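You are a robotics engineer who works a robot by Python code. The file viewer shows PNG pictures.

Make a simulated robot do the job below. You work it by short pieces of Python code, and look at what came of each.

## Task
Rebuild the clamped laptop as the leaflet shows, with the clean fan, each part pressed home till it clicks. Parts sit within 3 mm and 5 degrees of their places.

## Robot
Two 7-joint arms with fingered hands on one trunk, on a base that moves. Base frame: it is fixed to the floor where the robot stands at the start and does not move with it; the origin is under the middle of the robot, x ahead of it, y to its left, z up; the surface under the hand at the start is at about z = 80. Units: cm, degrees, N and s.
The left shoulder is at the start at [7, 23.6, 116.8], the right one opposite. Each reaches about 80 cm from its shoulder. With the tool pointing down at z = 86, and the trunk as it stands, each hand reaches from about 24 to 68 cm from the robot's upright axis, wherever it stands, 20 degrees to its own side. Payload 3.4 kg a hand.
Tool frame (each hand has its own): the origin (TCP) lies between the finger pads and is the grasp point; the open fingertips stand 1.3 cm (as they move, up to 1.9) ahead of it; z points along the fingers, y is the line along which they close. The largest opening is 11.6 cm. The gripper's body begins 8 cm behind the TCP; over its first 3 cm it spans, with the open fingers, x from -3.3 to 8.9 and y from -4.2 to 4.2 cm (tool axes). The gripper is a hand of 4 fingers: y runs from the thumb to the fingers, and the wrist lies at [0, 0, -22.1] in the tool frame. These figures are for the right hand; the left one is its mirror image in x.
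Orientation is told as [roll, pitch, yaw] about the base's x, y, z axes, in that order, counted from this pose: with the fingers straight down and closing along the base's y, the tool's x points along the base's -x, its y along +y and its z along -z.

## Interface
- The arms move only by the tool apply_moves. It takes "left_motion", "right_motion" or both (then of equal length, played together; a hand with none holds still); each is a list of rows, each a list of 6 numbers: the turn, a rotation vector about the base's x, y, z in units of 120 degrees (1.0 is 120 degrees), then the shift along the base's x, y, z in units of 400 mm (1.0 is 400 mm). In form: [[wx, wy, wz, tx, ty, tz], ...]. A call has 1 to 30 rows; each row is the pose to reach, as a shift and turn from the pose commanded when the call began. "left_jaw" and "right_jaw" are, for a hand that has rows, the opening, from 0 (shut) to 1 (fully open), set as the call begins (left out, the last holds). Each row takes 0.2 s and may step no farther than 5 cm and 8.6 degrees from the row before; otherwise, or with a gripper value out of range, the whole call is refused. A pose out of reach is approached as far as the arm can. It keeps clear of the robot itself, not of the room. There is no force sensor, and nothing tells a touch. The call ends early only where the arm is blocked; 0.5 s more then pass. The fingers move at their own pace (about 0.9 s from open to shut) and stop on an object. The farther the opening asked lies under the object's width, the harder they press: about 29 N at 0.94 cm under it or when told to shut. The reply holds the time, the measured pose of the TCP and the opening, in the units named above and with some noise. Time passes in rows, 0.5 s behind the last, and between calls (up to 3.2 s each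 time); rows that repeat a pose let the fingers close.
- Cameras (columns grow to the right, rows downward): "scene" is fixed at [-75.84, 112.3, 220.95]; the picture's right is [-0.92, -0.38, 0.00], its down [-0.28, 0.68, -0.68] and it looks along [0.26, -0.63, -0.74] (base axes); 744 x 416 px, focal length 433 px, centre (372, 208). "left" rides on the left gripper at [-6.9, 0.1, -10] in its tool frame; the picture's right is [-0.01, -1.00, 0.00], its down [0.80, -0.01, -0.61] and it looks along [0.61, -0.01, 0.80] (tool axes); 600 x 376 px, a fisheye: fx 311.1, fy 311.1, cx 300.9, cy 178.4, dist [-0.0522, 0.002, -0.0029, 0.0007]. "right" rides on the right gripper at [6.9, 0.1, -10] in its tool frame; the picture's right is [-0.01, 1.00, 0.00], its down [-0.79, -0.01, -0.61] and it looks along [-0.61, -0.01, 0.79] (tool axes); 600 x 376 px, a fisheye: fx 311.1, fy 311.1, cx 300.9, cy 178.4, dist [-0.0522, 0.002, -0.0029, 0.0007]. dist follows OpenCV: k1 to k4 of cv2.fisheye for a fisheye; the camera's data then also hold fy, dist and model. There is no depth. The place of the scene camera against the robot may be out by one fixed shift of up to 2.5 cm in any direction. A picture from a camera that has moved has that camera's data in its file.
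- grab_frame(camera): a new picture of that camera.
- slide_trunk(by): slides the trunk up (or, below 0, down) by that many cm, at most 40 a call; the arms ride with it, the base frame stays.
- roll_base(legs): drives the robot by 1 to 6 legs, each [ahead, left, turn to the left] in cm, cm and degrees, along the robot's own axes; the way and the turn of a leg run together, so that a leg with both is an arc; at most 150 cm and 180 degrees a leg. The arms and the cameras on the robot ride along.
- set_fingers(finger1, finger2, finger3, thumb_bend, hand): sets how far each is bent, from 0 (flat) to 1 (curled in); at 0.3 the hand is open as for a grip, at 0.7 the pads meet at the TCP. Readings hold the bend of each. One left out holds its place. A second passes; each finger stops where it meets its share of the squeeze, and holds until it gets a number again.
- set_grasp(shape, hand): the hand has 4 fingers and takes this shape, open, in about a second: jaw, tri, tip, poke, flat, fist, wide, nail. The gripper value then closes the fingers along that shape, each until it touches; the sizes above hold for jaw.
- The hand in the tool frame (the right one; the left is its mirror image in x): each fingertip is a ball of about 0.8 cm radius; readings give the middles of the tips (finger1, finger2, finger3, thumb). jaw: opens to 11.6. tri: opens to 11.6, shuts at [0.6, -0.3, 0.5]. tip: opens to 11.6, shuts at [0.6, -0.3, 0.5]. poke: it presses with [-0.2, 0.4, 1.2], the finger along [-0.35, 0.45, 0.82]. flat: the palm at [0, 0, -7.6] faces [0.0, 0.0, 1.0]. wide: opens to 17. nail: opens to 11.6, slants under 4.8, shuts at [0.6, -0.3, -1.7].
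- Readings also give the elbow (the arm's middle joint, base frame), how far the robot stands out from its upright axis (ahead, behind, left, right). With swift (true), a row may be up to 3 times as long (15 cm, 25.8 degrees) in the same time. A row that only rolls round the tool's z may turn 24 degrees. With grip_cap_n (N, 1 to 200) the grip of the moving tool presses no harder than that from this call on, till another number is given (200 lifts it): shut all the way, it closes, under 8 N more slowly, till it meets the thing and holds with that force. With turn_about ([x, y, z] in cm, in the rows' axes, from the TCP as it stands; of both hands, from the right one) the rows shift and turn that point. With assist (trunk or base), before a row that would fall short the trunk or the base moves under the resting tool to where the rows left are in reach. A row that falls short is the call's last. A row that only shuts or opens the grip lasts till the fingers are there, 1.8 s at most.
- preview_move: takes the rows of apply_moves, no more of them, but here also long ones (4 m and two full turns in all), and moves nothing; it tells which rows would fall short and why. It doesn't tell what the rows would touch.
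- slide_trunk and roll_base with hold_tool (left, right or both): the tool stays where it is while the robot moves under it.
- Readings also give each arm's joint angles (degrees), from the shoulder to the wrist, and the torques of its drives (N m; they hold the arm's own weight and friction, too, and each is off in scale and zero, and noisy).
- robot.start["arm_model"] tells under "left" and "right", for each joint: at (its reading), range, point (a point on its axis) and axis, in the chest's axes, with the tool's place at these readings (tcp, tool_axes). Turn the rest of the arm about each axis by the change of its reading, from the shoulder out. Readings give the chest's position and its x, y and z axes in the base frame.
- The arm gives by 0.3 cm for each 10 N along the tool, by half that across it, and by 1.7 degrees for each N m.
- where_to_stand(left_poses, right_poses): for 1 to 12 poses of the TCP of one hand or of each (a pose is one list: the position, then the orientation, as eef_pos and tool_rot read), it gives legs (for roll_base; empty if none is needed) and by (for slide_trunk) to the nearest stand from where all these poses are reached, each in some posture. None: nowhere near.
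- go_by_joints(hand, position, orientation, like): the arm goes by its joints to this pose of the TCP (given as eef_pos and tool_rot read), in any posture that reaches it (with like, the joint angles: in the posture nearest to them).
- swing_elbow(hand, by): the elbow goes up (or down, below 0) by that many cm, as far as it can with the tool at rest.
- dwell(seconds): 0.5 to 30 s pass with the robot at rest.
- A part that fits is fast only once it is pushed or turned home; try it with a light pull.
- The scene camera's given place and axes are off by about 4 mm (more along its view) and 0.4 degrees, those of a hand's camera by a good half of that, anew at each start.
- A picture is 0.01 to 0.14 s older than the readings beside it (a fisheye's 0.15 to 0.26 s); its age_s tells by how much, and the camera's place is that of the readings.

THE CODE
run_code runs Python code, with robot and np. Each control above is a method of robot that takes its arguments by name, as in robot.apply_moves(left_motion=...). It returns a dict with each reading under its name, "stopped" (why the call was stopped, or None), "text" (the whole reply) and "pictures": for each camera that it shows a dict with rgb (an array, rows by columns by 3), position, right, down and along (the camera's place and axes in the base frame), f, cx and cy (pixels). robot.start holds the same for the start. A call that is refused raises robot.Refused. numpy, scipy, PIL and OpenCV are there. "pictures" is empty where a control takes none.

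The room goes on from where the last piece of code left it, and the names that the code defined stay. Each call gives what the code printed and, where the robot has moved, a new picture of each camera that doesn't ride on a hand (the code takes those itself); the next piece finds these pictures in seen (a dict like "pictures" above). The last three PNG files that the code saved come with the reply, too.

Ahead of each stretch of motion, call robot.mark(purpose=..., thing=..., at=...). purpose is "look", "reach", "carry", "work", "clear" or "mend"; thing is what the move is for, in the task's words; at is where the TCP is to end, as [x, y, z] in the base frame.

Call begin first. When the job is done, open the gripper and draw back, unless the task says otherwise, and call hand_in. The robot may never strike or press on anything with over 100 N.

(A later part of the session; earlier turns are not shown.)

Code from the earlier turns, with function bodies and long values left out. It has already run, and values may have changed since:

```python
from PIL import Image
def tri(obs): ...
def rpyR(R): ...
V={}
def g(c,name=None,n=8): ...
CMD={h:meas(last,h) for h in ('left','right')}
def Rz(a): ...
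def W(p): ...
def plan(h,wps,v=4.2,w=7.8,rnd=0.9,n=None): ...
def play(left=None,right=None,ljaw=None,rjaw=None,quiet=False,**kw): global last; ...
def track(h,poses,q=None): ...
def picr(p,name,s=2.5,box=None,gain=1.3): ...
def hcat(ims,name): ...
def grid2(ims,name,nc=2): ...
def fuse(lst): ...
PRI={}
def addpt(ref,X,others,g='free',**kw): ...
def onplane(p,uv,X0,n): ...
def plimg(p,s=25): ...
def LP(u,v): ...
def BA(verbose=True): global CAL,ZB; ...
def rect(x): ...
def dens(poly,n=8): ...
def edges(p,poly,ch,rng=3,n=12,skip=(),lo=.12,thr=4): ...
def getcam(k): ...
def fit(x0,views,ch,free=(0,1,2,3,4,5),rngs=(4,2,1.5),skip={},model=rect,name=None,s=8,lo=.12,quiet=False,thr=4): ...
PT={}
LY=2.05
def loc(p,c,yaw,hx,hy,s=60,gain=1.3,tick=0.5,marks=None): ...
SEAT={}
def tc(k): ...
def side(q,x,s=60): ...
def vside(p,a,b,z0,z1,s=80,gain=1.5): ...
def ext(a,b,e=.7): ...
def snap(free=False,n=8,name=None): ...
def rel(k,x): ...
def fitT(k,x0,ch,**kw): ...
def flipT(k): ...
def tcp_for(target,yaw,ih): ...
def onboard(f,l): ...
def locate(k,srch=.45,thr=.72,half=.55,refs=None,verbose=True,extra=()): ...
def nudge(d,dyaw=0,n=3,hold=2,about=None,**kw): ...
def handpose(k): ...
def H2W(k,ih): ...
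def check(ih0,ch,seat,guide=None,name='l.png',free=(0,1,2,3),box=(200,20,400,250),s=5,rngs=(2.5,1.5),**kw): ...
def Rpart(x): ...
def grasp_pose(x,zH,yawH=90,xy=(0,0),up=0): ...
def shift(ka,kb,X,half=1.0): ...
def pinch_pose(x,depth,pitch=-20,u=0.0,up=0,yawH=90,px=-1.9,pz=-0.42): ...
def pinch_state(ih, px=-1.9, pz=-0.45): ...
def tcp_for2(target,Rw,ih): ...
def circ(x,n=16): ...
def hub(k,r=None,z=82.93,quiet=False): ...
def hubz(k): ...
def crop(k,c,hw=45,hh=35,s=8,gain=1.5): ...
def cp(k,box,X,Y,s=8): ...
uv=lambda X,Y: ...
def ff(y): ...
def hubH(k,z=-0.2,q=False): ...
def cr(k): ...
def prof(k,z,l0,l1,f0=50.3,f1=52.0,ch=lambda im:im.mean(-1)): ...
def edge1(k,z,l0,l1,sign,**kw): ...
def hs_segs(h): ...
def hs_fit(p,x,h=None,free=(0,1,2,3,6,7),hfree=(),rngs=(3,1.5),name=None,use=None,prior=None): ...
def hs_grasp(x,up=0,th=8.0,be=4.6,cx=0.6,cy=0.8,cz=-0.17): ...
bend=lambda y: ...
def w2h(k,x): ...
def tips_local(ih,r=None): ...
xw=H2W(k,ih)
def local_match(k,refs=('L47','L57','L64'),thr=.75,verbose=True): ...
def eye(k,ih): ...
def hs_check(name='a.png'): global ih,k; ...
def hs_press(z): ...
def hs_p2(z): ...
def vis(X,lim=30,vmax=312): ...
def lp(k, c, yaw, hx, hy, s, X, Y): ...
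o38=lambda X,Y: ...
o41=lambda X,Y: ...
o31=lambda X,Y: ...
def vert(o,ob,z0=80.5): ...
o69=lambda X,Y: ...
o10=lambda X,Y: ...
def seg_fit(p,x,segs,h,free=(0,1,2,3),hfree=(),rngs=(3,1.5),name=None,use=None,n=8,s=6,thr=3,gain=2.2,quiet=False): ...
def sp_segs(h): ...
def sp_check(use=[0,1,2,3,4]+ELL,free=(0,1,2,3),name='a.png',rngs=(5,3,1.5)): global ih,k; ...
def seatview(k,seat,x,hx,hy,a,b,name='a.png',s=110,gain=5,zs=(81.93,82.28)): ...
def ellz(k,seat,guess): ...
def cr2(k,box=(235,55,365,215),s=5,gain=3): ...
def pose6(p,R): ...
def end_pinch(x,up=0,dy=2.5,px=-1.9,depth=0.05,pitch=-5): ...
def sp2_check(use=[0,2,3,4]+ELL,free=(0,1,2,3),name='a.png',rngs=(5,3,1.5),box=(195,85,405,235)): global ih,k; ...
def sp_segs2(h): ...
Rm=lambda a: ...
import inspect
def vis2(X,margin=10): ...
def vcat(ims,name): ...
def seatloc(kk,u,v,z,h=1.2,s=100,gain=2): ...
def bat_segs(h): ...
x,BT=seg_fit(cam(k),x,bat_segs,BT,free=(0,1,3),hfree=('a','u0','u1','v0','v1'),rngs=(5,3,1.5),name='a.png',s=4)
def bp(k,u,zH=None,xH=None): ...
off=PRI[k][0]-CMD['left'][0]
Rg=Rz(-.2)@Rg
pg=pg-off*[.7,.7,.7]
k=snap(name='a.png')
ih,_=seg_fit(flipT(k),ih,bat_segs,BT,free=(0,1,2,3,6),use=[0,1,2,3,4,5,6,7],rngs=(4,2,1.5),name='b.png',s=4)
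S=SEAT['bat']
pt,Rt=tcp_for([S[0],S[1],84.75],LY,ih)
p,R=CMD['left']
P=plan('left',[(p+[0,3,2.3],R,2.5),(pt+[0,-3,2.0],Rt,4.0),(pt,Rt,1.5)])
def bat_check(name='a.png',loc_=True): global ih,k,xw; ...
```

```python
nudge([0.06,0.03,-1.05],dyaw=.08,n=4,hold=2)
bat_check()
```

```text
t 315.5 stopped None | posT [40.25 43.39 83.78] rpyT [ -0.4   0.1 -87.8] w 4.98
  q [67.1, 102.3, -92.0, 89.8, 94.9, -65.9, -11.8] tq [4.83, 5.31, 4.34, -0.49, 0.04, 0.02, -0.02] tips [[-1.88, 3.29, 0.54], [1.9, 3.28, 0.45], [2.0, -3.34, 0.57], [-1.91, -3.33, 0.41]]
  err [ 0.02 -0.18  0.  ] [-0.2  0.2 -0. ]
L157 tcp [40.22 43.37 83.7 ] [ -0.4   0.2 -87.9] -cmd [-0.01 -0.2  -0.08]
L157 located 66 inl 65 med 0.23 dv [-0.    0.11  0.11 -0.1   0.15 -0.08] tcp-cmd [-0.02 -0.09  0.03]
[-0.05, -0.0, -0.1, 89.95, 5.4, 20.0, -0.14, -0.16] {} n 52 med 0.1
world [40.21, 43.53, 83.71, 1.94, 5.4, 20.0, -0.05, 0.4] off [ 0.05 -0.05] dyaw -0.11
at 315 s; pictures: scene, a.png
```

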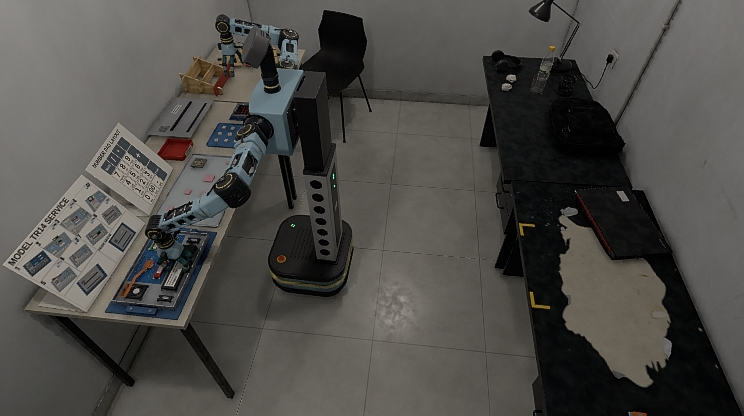

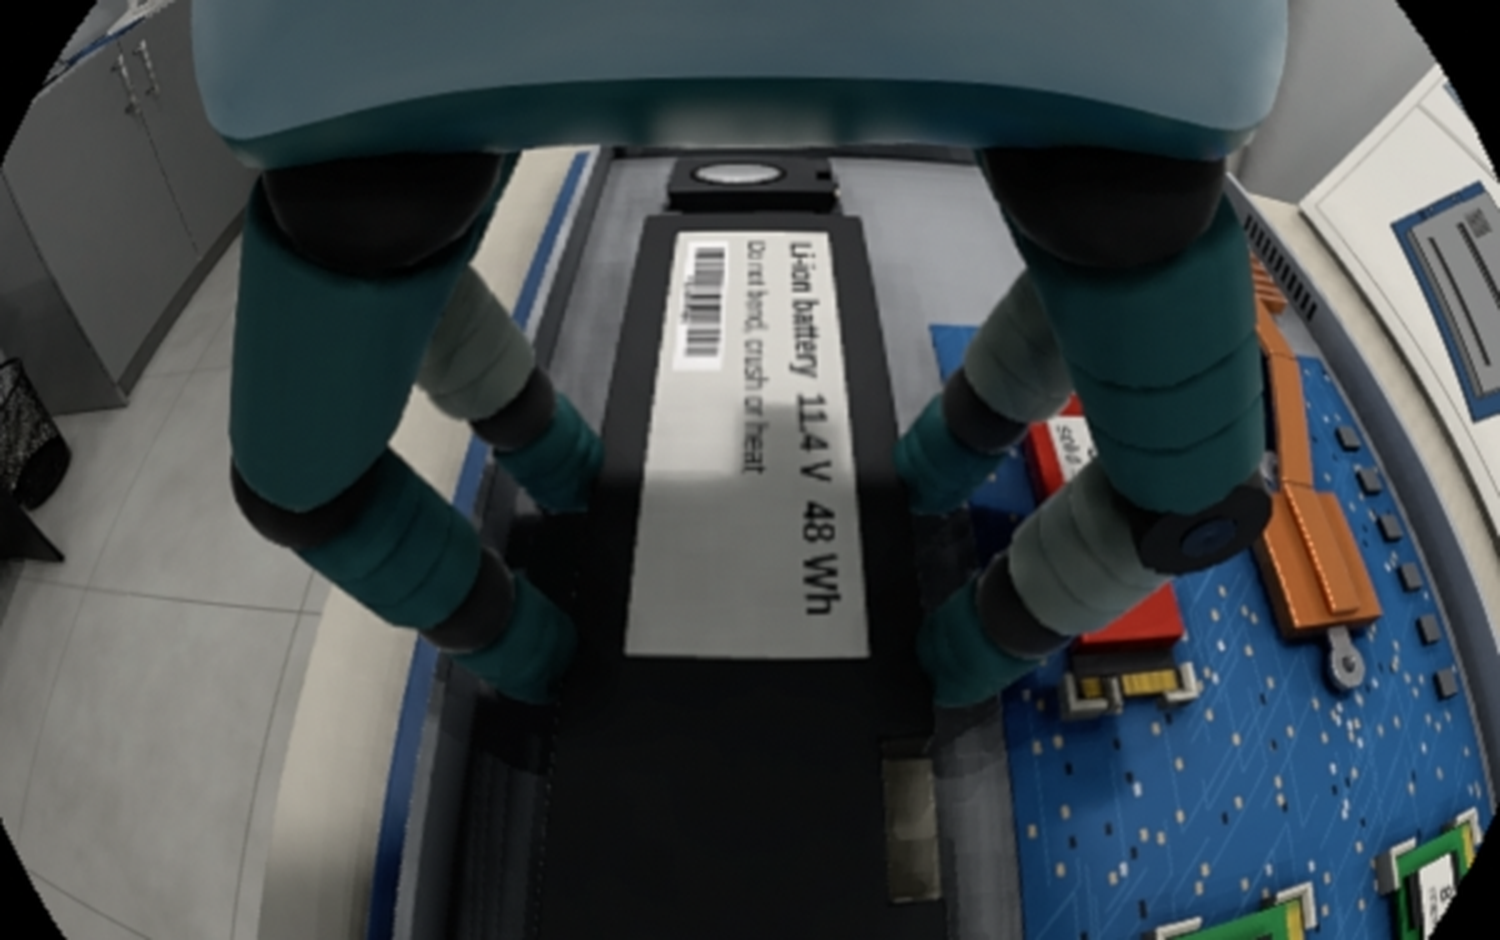

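```python
nudge([0.0,0.04,-.42],n=3,hold=2)
bat_check()
```

```text
t 316.7 stopped None | posT [40.33 43.57 83.37] rpyT [ -0.4   0.1 -87.8] w 4.99
  q [66.8, 102.0, -92.5, 89.3, 95.1, -65.2, -11.9] tq [5.48, 5.1, 3.76, -0.19, 0.07, -0.1, 0.01] tips [[-1.88, 3.29, 0.54], [1.9, 3.28, 0.45], [2.0, -3.34, 0.57], [-1.91, -3.33, 0.41]]
  err [ 0.09 -0.04  0.01] [-0.2  0.2 -0. ]
L158 tcp [40.24 43.49 83.38] [ -0.4   0.3 -87.9] -cmd [ 0.01 -0.12  0.02]
L158 located 67 inl 65 med 0.23 dv [-0.11  0.06  0.   -0.16  0.19 -0.12] tcp-cmd [-0.1  -0.06  0.02]
[-0.05, 0.0, -0.11, 90.0, 5.4, 20.0, -0.1, -0.16] {} n 55 med 0.11
world [40.13, 43.6, 83.27, 2.01, 5.4, 20.0, 0.0, 0.46] off [-0.02  0.03] dyaw -0.04
at 317 s; pictures: scene, a.png
```

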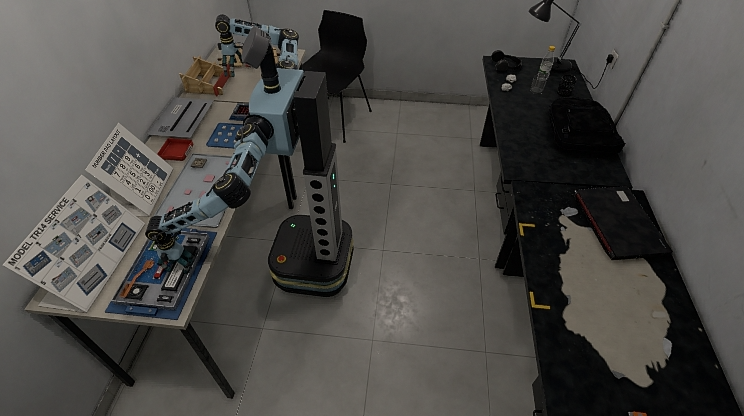

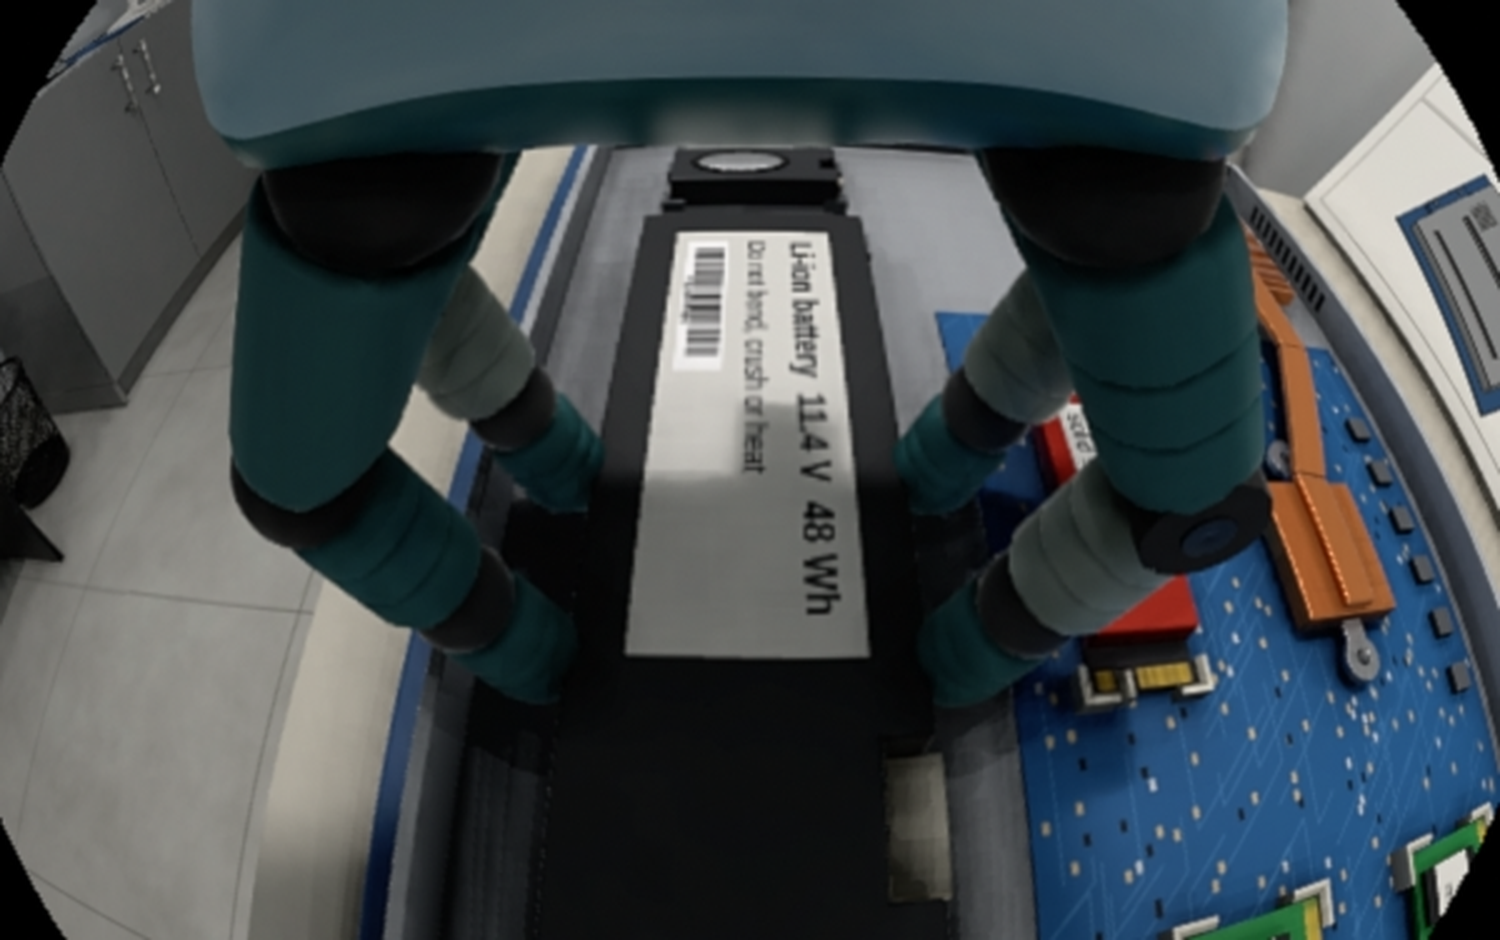

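```python
p,R=CMD['left']
play(left=[(p+[0,0,-.03],R)]*3,ljaw=.487,grip_cap_n=20)
bat_check()
```

```text
t 317.9 stopped None | posT [40.36 43.5  83.24] rpyT [ -0.4   0.2 -87.8] w 5.57
  q [66.8, 102.0, -92.4, 89.5, 95.0, -65.2, -11.8] tq [4.77, 4.2, 3.93, -0.3, 0.07, -0.07, 0.01] tips [[-1.92, 3.61, 0.52], [1.9, 3.6, 0.45], [1.91, -3.62, 0.51], [-1.93, -3.6, 0.35]]
  err [ 0.13 -0.11 -0.09] [-0.1  0.2 -0. ]
L159 tcp [40.26 43.33 83.33] [ -0.4   0.2 -87.9] -cmd [ 0.02 -0.28  0.01]
L159 located 66 inl 66 med 0.25 dv [-0.12  0.13  0.12 -0.05  0.24 -0.07] tcp-cmd [-0.1  -0.15  0.12]
[-0.13, 0.01, -0.21, 90.08, 5.4, 20.0, -0.35, -0.16] {} n 58 med 0.1
world [40.14, 43.59, 83.24, 2.1, 5.4, 20.0, -0.23, 0.48] off [-0.02  0.01] dyaw 0.05
at 318 s; pictures: scene, a.png
```

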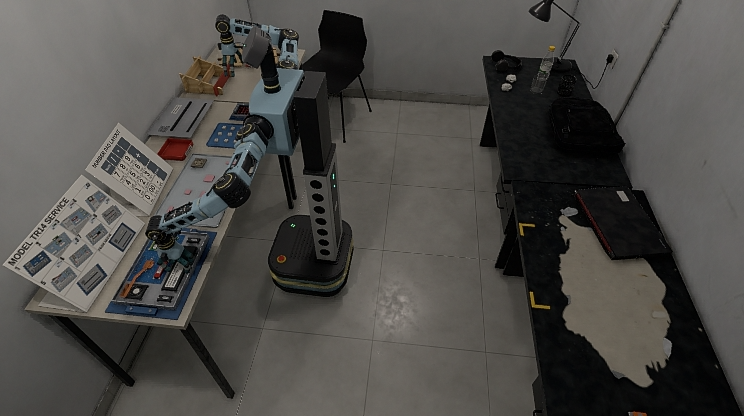

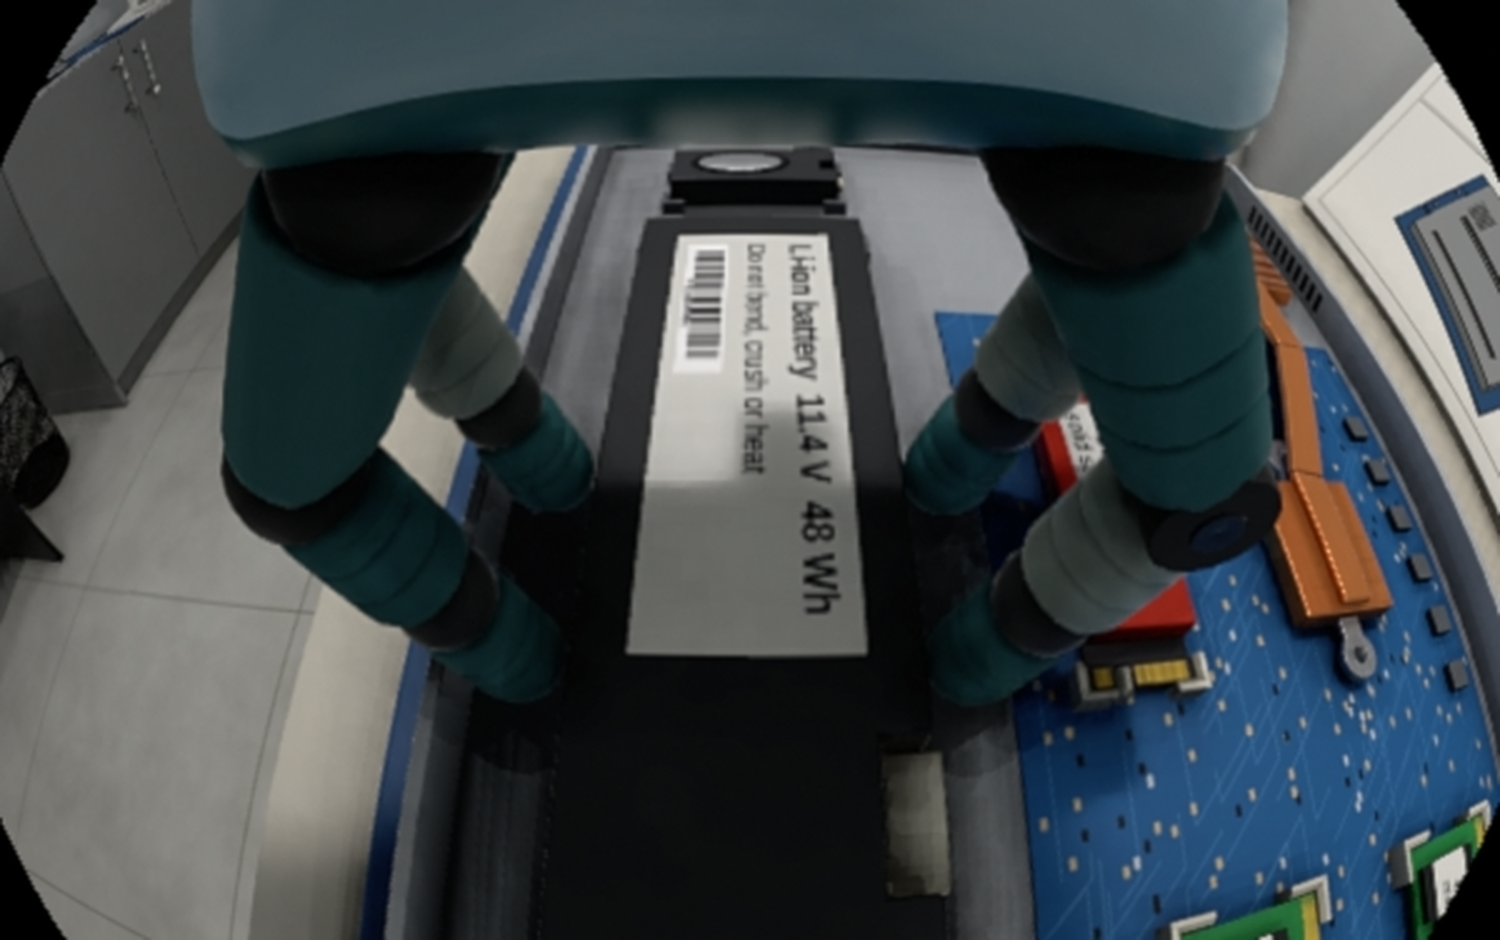

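```python
p,R=CMD['left'];pg=p.copy()
top=np.array([p[0],p[1],84.9])
robot.mark(purpose="work",thing="battery",at=W([top[0],top[1],84.3]))
play(left=plan('left',[(top,R)],n=3),quiet=True)
play(left=[(top,R)]*2,ljaw=0,quiet=True)
q=np.array([p[0]-.1,p[1]+.1,82.95])
play(left=plan('left',[(q,R,.5)],n=4)+[(q,R)])
k=snap(name='b.png')
play(left=plan('left',[(top,R)],n=3),quiet=True)
play(left=[(top,R)]*2,ljaw=.487,quiet=True)
ih=ih+[0,0,-1.7,0,0,0,0,0]
k=snap();locate(k);ih=w2h(k,np.r_[xw[:2],83.05,xw[3:]])
bat_check()
```

```text
t 323.5 stopped None | posT [40.29 43.65 84.28] rpyT [  0.4   0.5 -87.5] w 0.0
  q [66.6, 102.4, -91.3, 89.2, 95.4, -65.5, -12.2] tq [-7.75, -1.49, -3.88, 3.42, 0.97, -1.05, -0.17] tips [[-1.86, 0.4, 0.35], [1.9, 0.56, 0.36], [1.89, -0.5, 0.35], [-1.91, -0.53, 0.37]]
  err [ 0.15 -0.06  1.33] [ 0.3 -0.6  0.3]
L160 tcp [40.22 43.6  84.28] [  0.4   0.6 -87.5] -cmd [ 0.08 -0.11  1.33]
L161 tcp [40.16 43.48 84.89] [ -0.3   0.  -87.8] -cmd [-0.07 -0.13 -0.01]
L161 located 69 inl 68 med 0.23 dv [-0.02  0.03  0.1  -0.06  0.22 -0.03] tcp-cmd [-0.1  -0.1   0.09]
L162 tcp [40.16 43.48 84.89] [ -0.3   0.  -87.8] -cmd [-0.07 -0.13 -0.01]
L162 located 69 inl 68 med 0.23 dv [-0.02  0.03  0.1  -0.05  0.22 -0.02] tcp-cmd [-0.1  -0.1   0.09]
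[-0.12, 0.05, -1.89, 89.79, 5.4, 20.0, 0.1, -0.09] {} n 58 med 0.11
world [40.16, 43.63, 83.1, 1.97, 5.4, 20.0, 0.06, 0.48] off [0.   0.05] dyaw -0.08
at 326 s; pictures: scene, b.png, a.png
```

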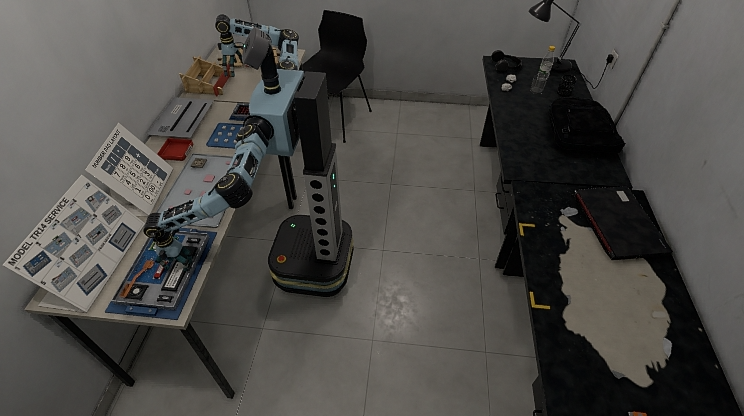

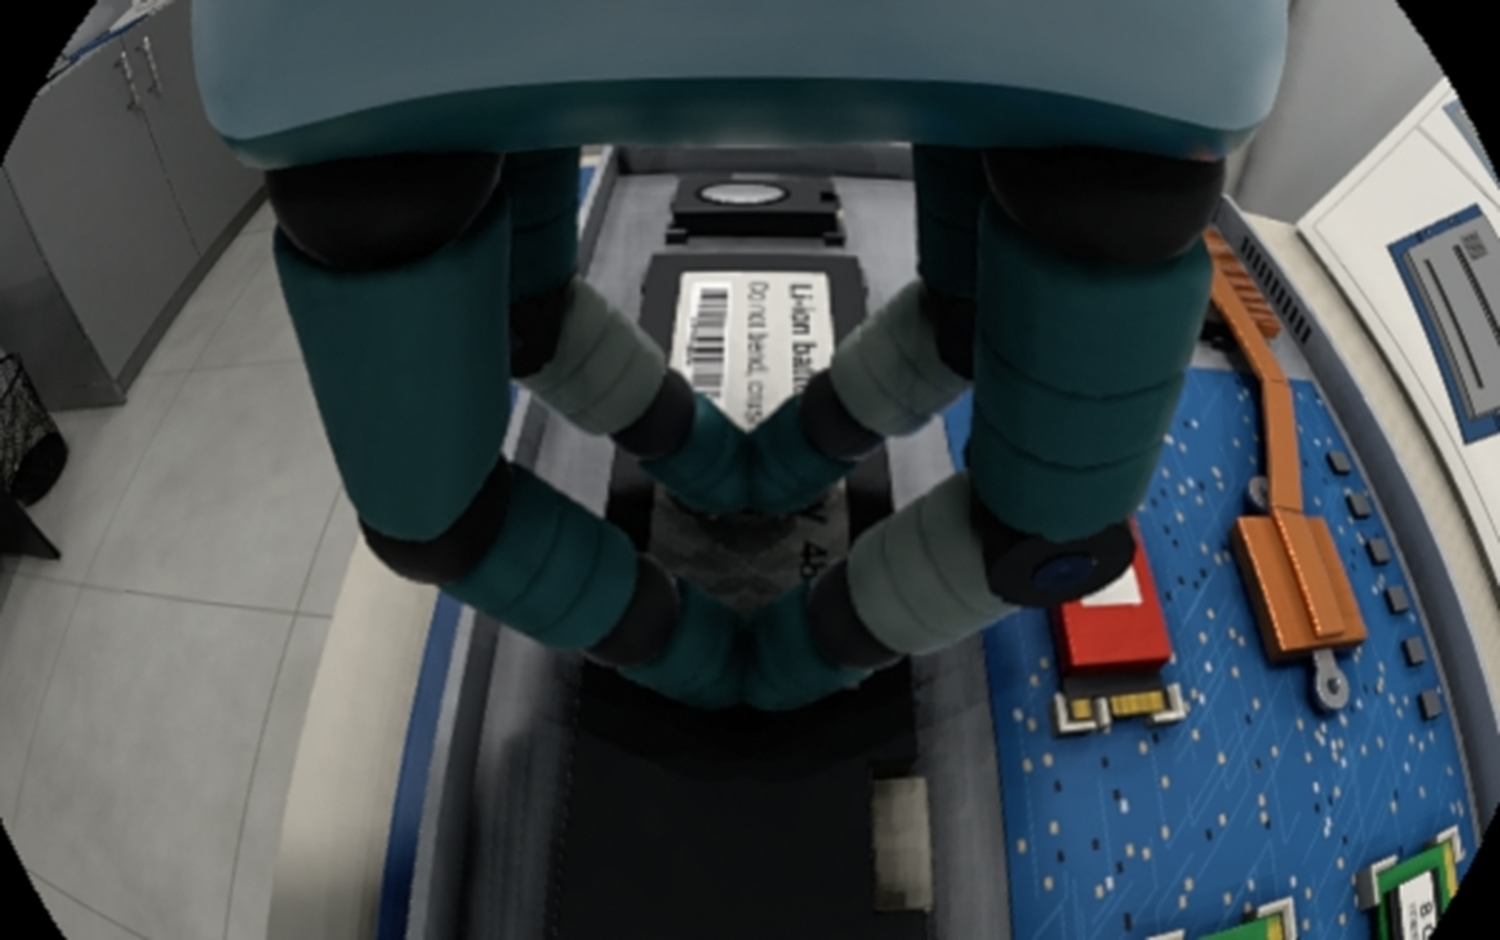

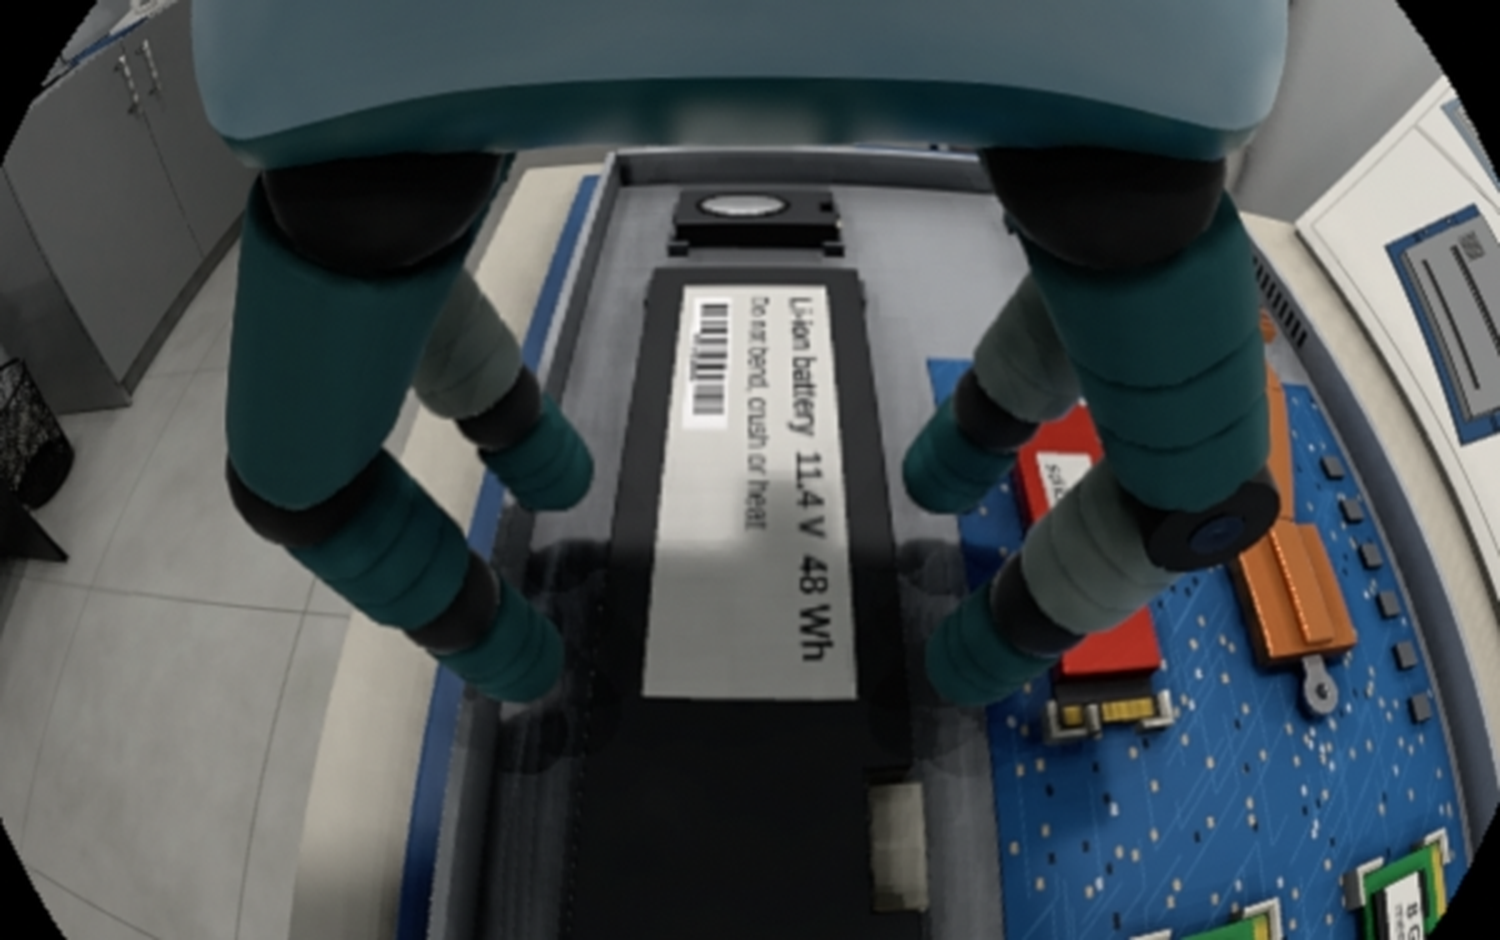

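```python
p,R=CMD['left']
q=np.array([p[0]-.02,p[1]+.05,83.35])
play(left=plan('left',[(q,R)],n=3),quiet=True)
play(left=[(q,R)]*2,ljaw=.36,grip_cap_n=6)
ih=ih+[0,0,1.55,0,0,0,0,0]
bat_check(name=None)
nudge([0,0,.28],n=2,hold=2)
bat_check()
```

```text
t 328.0 stopped None | posT [40.28 43.49 83.16] rpyT [ -0.3   0.  -87.7] w 5.07
  q [66.0, 102.2, -91.5, 89.6, 95.5, -65.4, -11.9] tq [4.82, 5.36, 3.92, -0.42, -0.04, -0.07, 0.0] tips [[-1.9, 3.28, 0.51], [1.9, 3.44, 0.48], [1.83, -3.27, 0.52], [-1.91, -3.36, 0.39]]
  err [ 0.06 -0.17 -0.19] [-0.3  0.1  0.1]
L163 tcp [40.17 43.47 83.15] [ -0.3   0.  -87.8] -cmd [-0.04 -0.19 -0.2 ]
L163 located 69 inl 68 med 0.25 dv [-0.04 -0.03  0.11 -0.14  0.26 -0.07] tcp-cmd [-0.09 -0.23 -0.09]
[-0.2, 0.04, -0.19, 89.84, 5.4, 20.0, 0.19, -0.09] {} n 58 med 0.14
world [40.16, 43.64, 83.07, 2.0, 5.4, 20.0, 0.09, 0.45] off [0.   0.06] dyaw -0.05
t 328.9 stopped None | posT [40.28 43.52 83.22] rpyT [ -0.3   0.  -87.7] w 5.1
  q [66.1, 102.4, -91.4, 89.7, 95.5, -65.6, -11.9] tq [6.94, 6.6, 5.33, -1.98, -0.39, 0.03, -0.07] tips [[-1.9, 3.28, 0.51], [1.9, 3.44, 0.48], [1.83, -3.27, 0.52], [-1.91, -3.36, 0.39]]
  err [ 0.07 -0.15 -0.41] [-0.3  0.1  0.1]
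L164 tcp [40.21 43.44 83.22] [ -0.3  -0.  -87.7] -cmd [-0.   -0.23 -0.41]
L164 located 67 inl 65 med 0.25 dv [-0.05  0.02  0.08 -0.14  0.24 -0.12] tcp-cmd [-0.05 -0.21 -0.33]
[-0.17, 0.01, -0.19, 89.89, 5.4, 20.0, -0.04, -0.09] {} n 58 med 0.18
world [40.16, 43.62, 83.11, 2.05, 5.4, 20.0, -0.18, 0.48] off [0.   0.04] dyaw 0.0
at 329 s; pictures: scene, a.png
```

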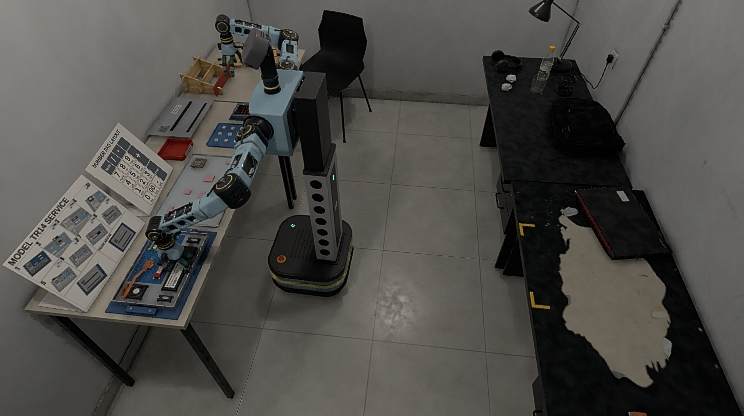

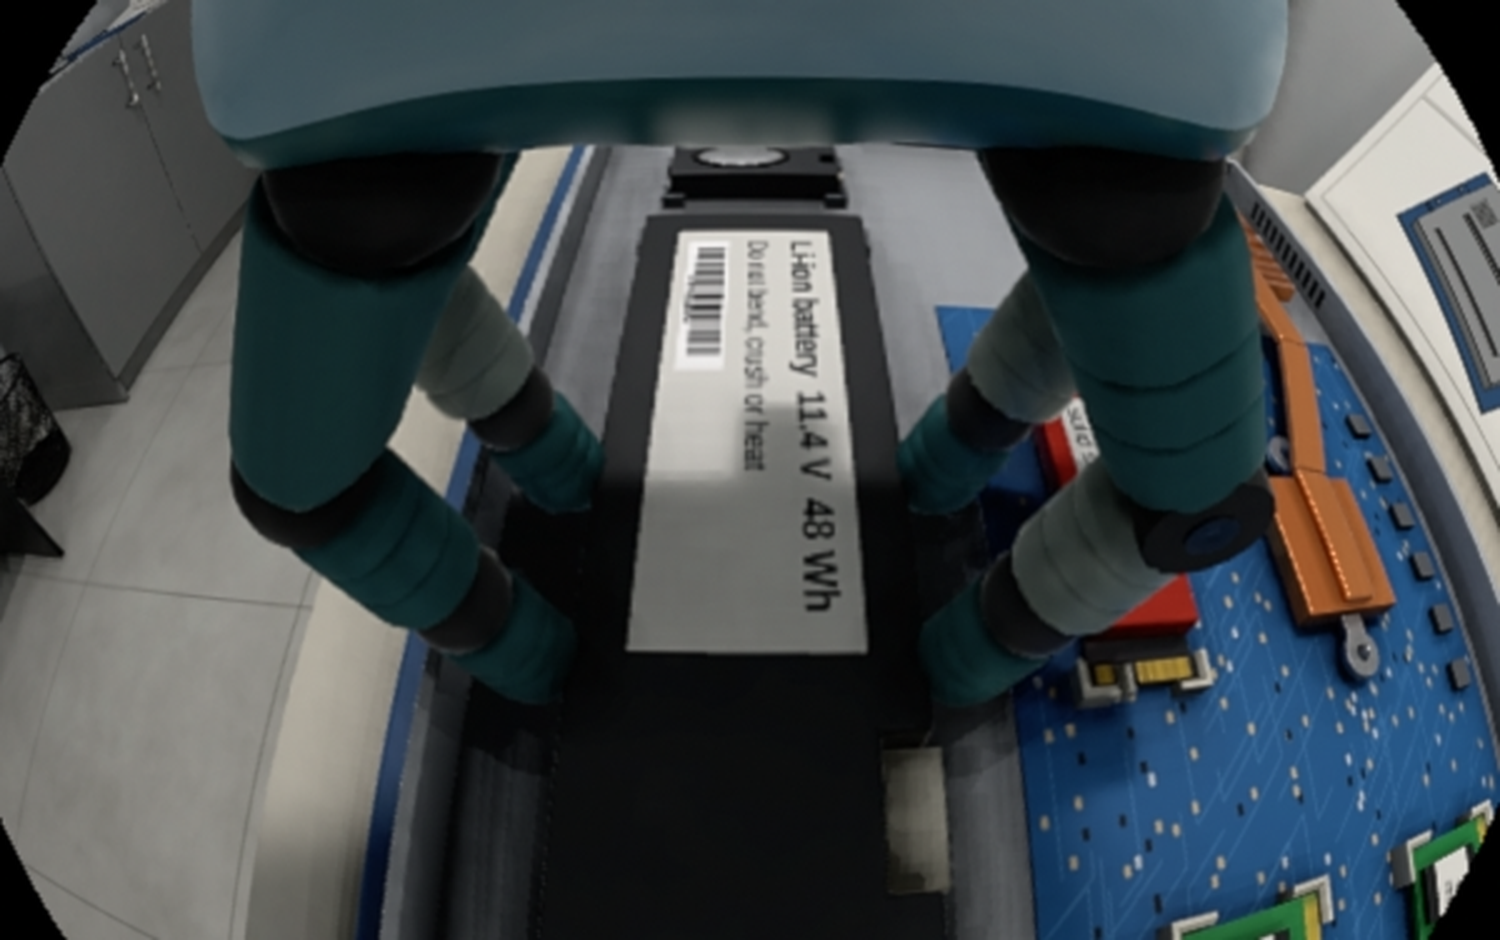

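```python
p,R=CMD['left']
robot.mark(purpose="clear",thing="battery",at=W(p+[0,0,5]))
play(left=[(p+[0,0,-.2],R)]*2,ljaw=.49,grip_cap_n=20)
bat_check(name=None)
print([kk for kk in V if not kk.startswith('L')])
for kk in ('R1','R2','R3'):
    print(kk,np.round(V[kk]['position'],1),np.round(V[kk]['along'],2))
hcat([Image.fromarray(np.clip(V[kk]['rgb']*1.3,0,255).astype(np.uint8)).rotate(180) for kk in ('R1','R2','R3')],'b.png')
g('right','R4');picr(V['R4'],'c.png')
print(np.round(V['R4']['position'],1))
```

```text
t 329.8 stopped None | posT [40.32 43.52 83.34] rpyT [ -0.3  -0.  -87.6] w 5.63
  q [66.1, 102.3, -91.3, 89.5, 95.6, -65.6, -12.0] tq [4.19, 3.93, 3.7, -0.4, 0.11, -0.01, -0.01] tips [[-1.84, 3.6, 0.53], [1.8, 3.67, 0.5], [1.88, -3.55, 0.52], [-1.92, -3.6, 0.44]]
  err [ 0.1  -0.14 -0.09] [-0.3  0.1  0.2]
L165 tcp [40.21 43.45 83.36] [ -0.3   0.  -87.7] -cmd [-0.   -0.22 -0.07]
L165 located 67 inl 65 med 0.24 dv [-0.09  0.07  0.1  -0.1   0.15 -0.08] tcp-cmd [-0.09 -0.15  0.03]
[-0.12, 0.04, -0.37, 89.73, 5.4, 20.0, 0.03, -0.09] {} n 55 med 0.15
world [40.15, 43.63, 83.1, 1.92, 5.4, 20.0, -0.05, 0.4] off [-0.    0.05] dyaw -0.13
['R0', 'S0', 'R1', 'S1', 'R2', 'S2', 'R3']
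R1 [ 48.9 -16.2 121.7] [ 0.61 -0.   -0.8 ]
R2 [ 45.  -47.8 116. ] [ 0.61 -0.   -0.8 ]
R3 [ 45.1 -47.8 116. ] [ 0.61 -0.   -0.8 ]
[ 45.1 -61.  116. ]
at 330 s; pictures: scene, b.png, c.png
```

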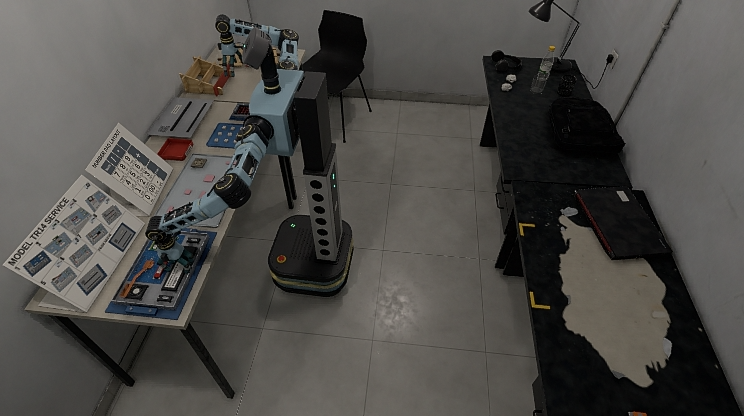

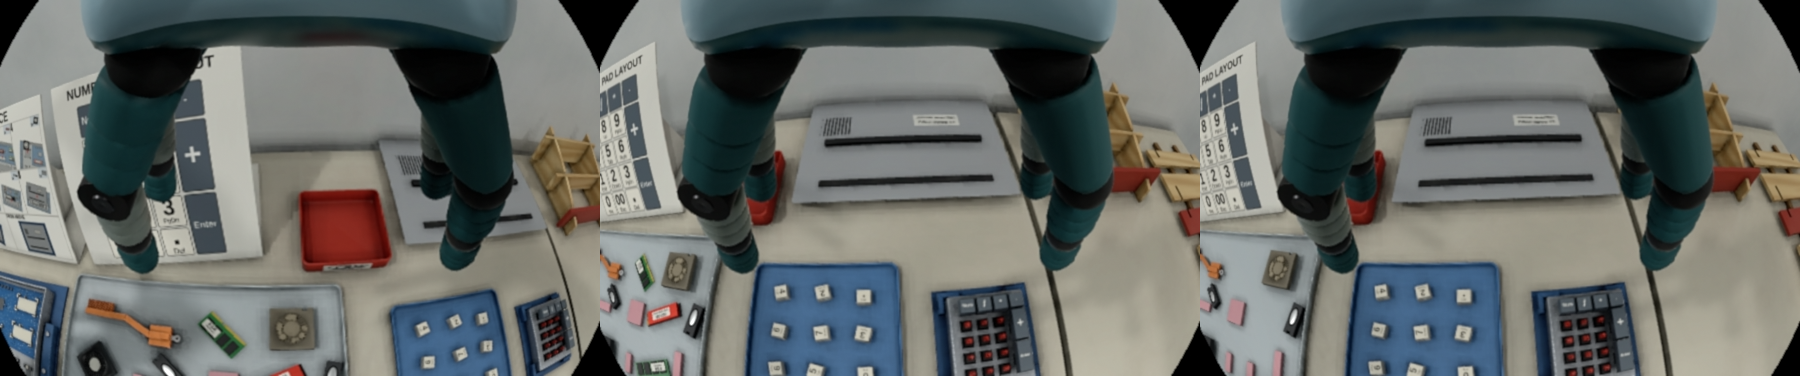

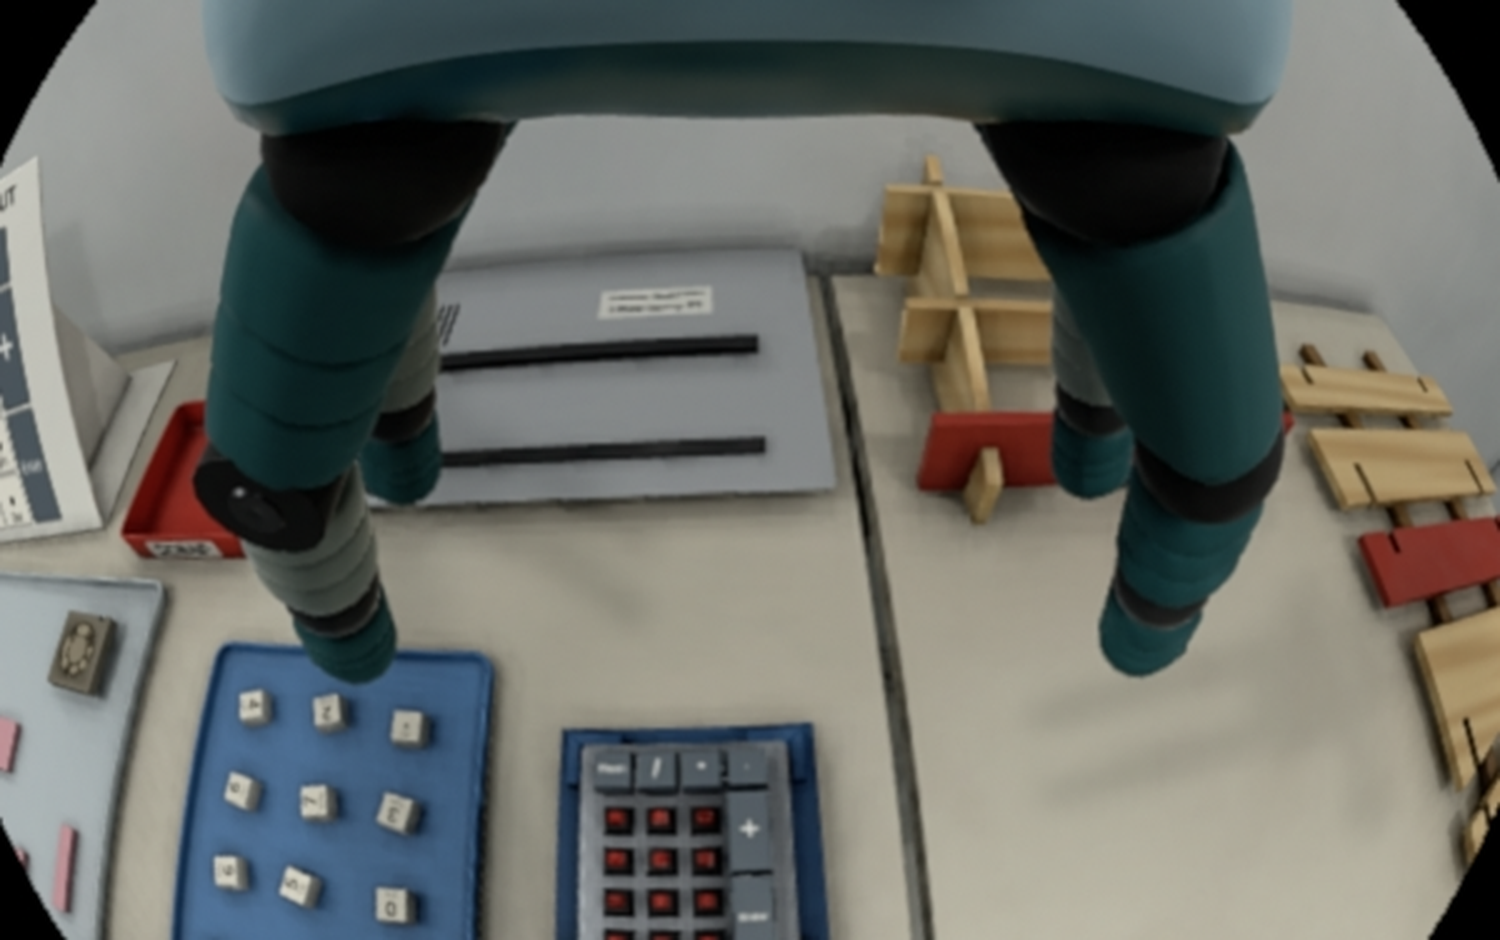

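```python
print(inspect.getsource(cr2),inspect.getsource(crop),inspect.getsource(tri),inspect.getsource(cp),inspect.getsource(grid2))
picr(V['R2'],'a.png',s=6,box=(170,160,420,290),gain=1.4)
picr(V['R4'],'b.png',s=6,box=(250,160,470,290),gain=1.4)
picr(V['L152'],'c.png',s=8,box=(0,250,130,376),gain=1.2)
```

```text
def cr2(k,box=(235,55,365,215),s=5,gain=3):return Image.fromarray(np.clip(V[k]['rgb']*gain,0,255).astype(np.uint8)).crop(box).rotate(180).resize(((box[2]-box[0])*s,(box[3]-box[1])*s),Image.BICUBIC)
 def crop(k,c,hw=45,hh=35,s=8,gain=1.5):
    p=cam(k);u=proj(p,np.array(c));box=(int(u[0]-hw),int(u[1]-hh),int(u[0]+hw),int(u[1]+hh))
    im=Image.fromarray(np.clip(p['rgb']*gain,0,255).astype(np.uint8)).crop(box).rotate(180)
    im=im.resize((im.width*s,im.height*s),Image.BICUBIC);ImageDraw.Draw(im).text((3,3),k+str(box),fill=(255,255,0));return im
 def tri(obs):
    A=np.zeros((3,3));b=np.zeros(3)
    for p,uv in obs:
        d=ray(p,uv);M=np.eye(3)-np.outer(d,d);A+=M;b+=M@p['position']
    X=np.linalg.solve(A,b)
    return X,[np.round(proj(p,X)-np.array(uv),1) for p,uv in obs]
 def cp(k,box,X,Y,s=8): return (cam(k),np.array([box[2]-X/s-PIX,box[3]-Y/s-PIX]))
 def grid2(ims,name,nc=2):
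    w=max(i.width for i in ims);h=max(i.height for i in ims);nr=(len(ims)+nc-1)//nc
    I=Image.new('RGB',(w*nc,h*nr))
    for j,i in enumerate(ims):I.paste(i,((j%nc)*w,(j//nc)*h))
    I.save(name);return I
at 330 s; pictures: a.png, b.png, c.png
```

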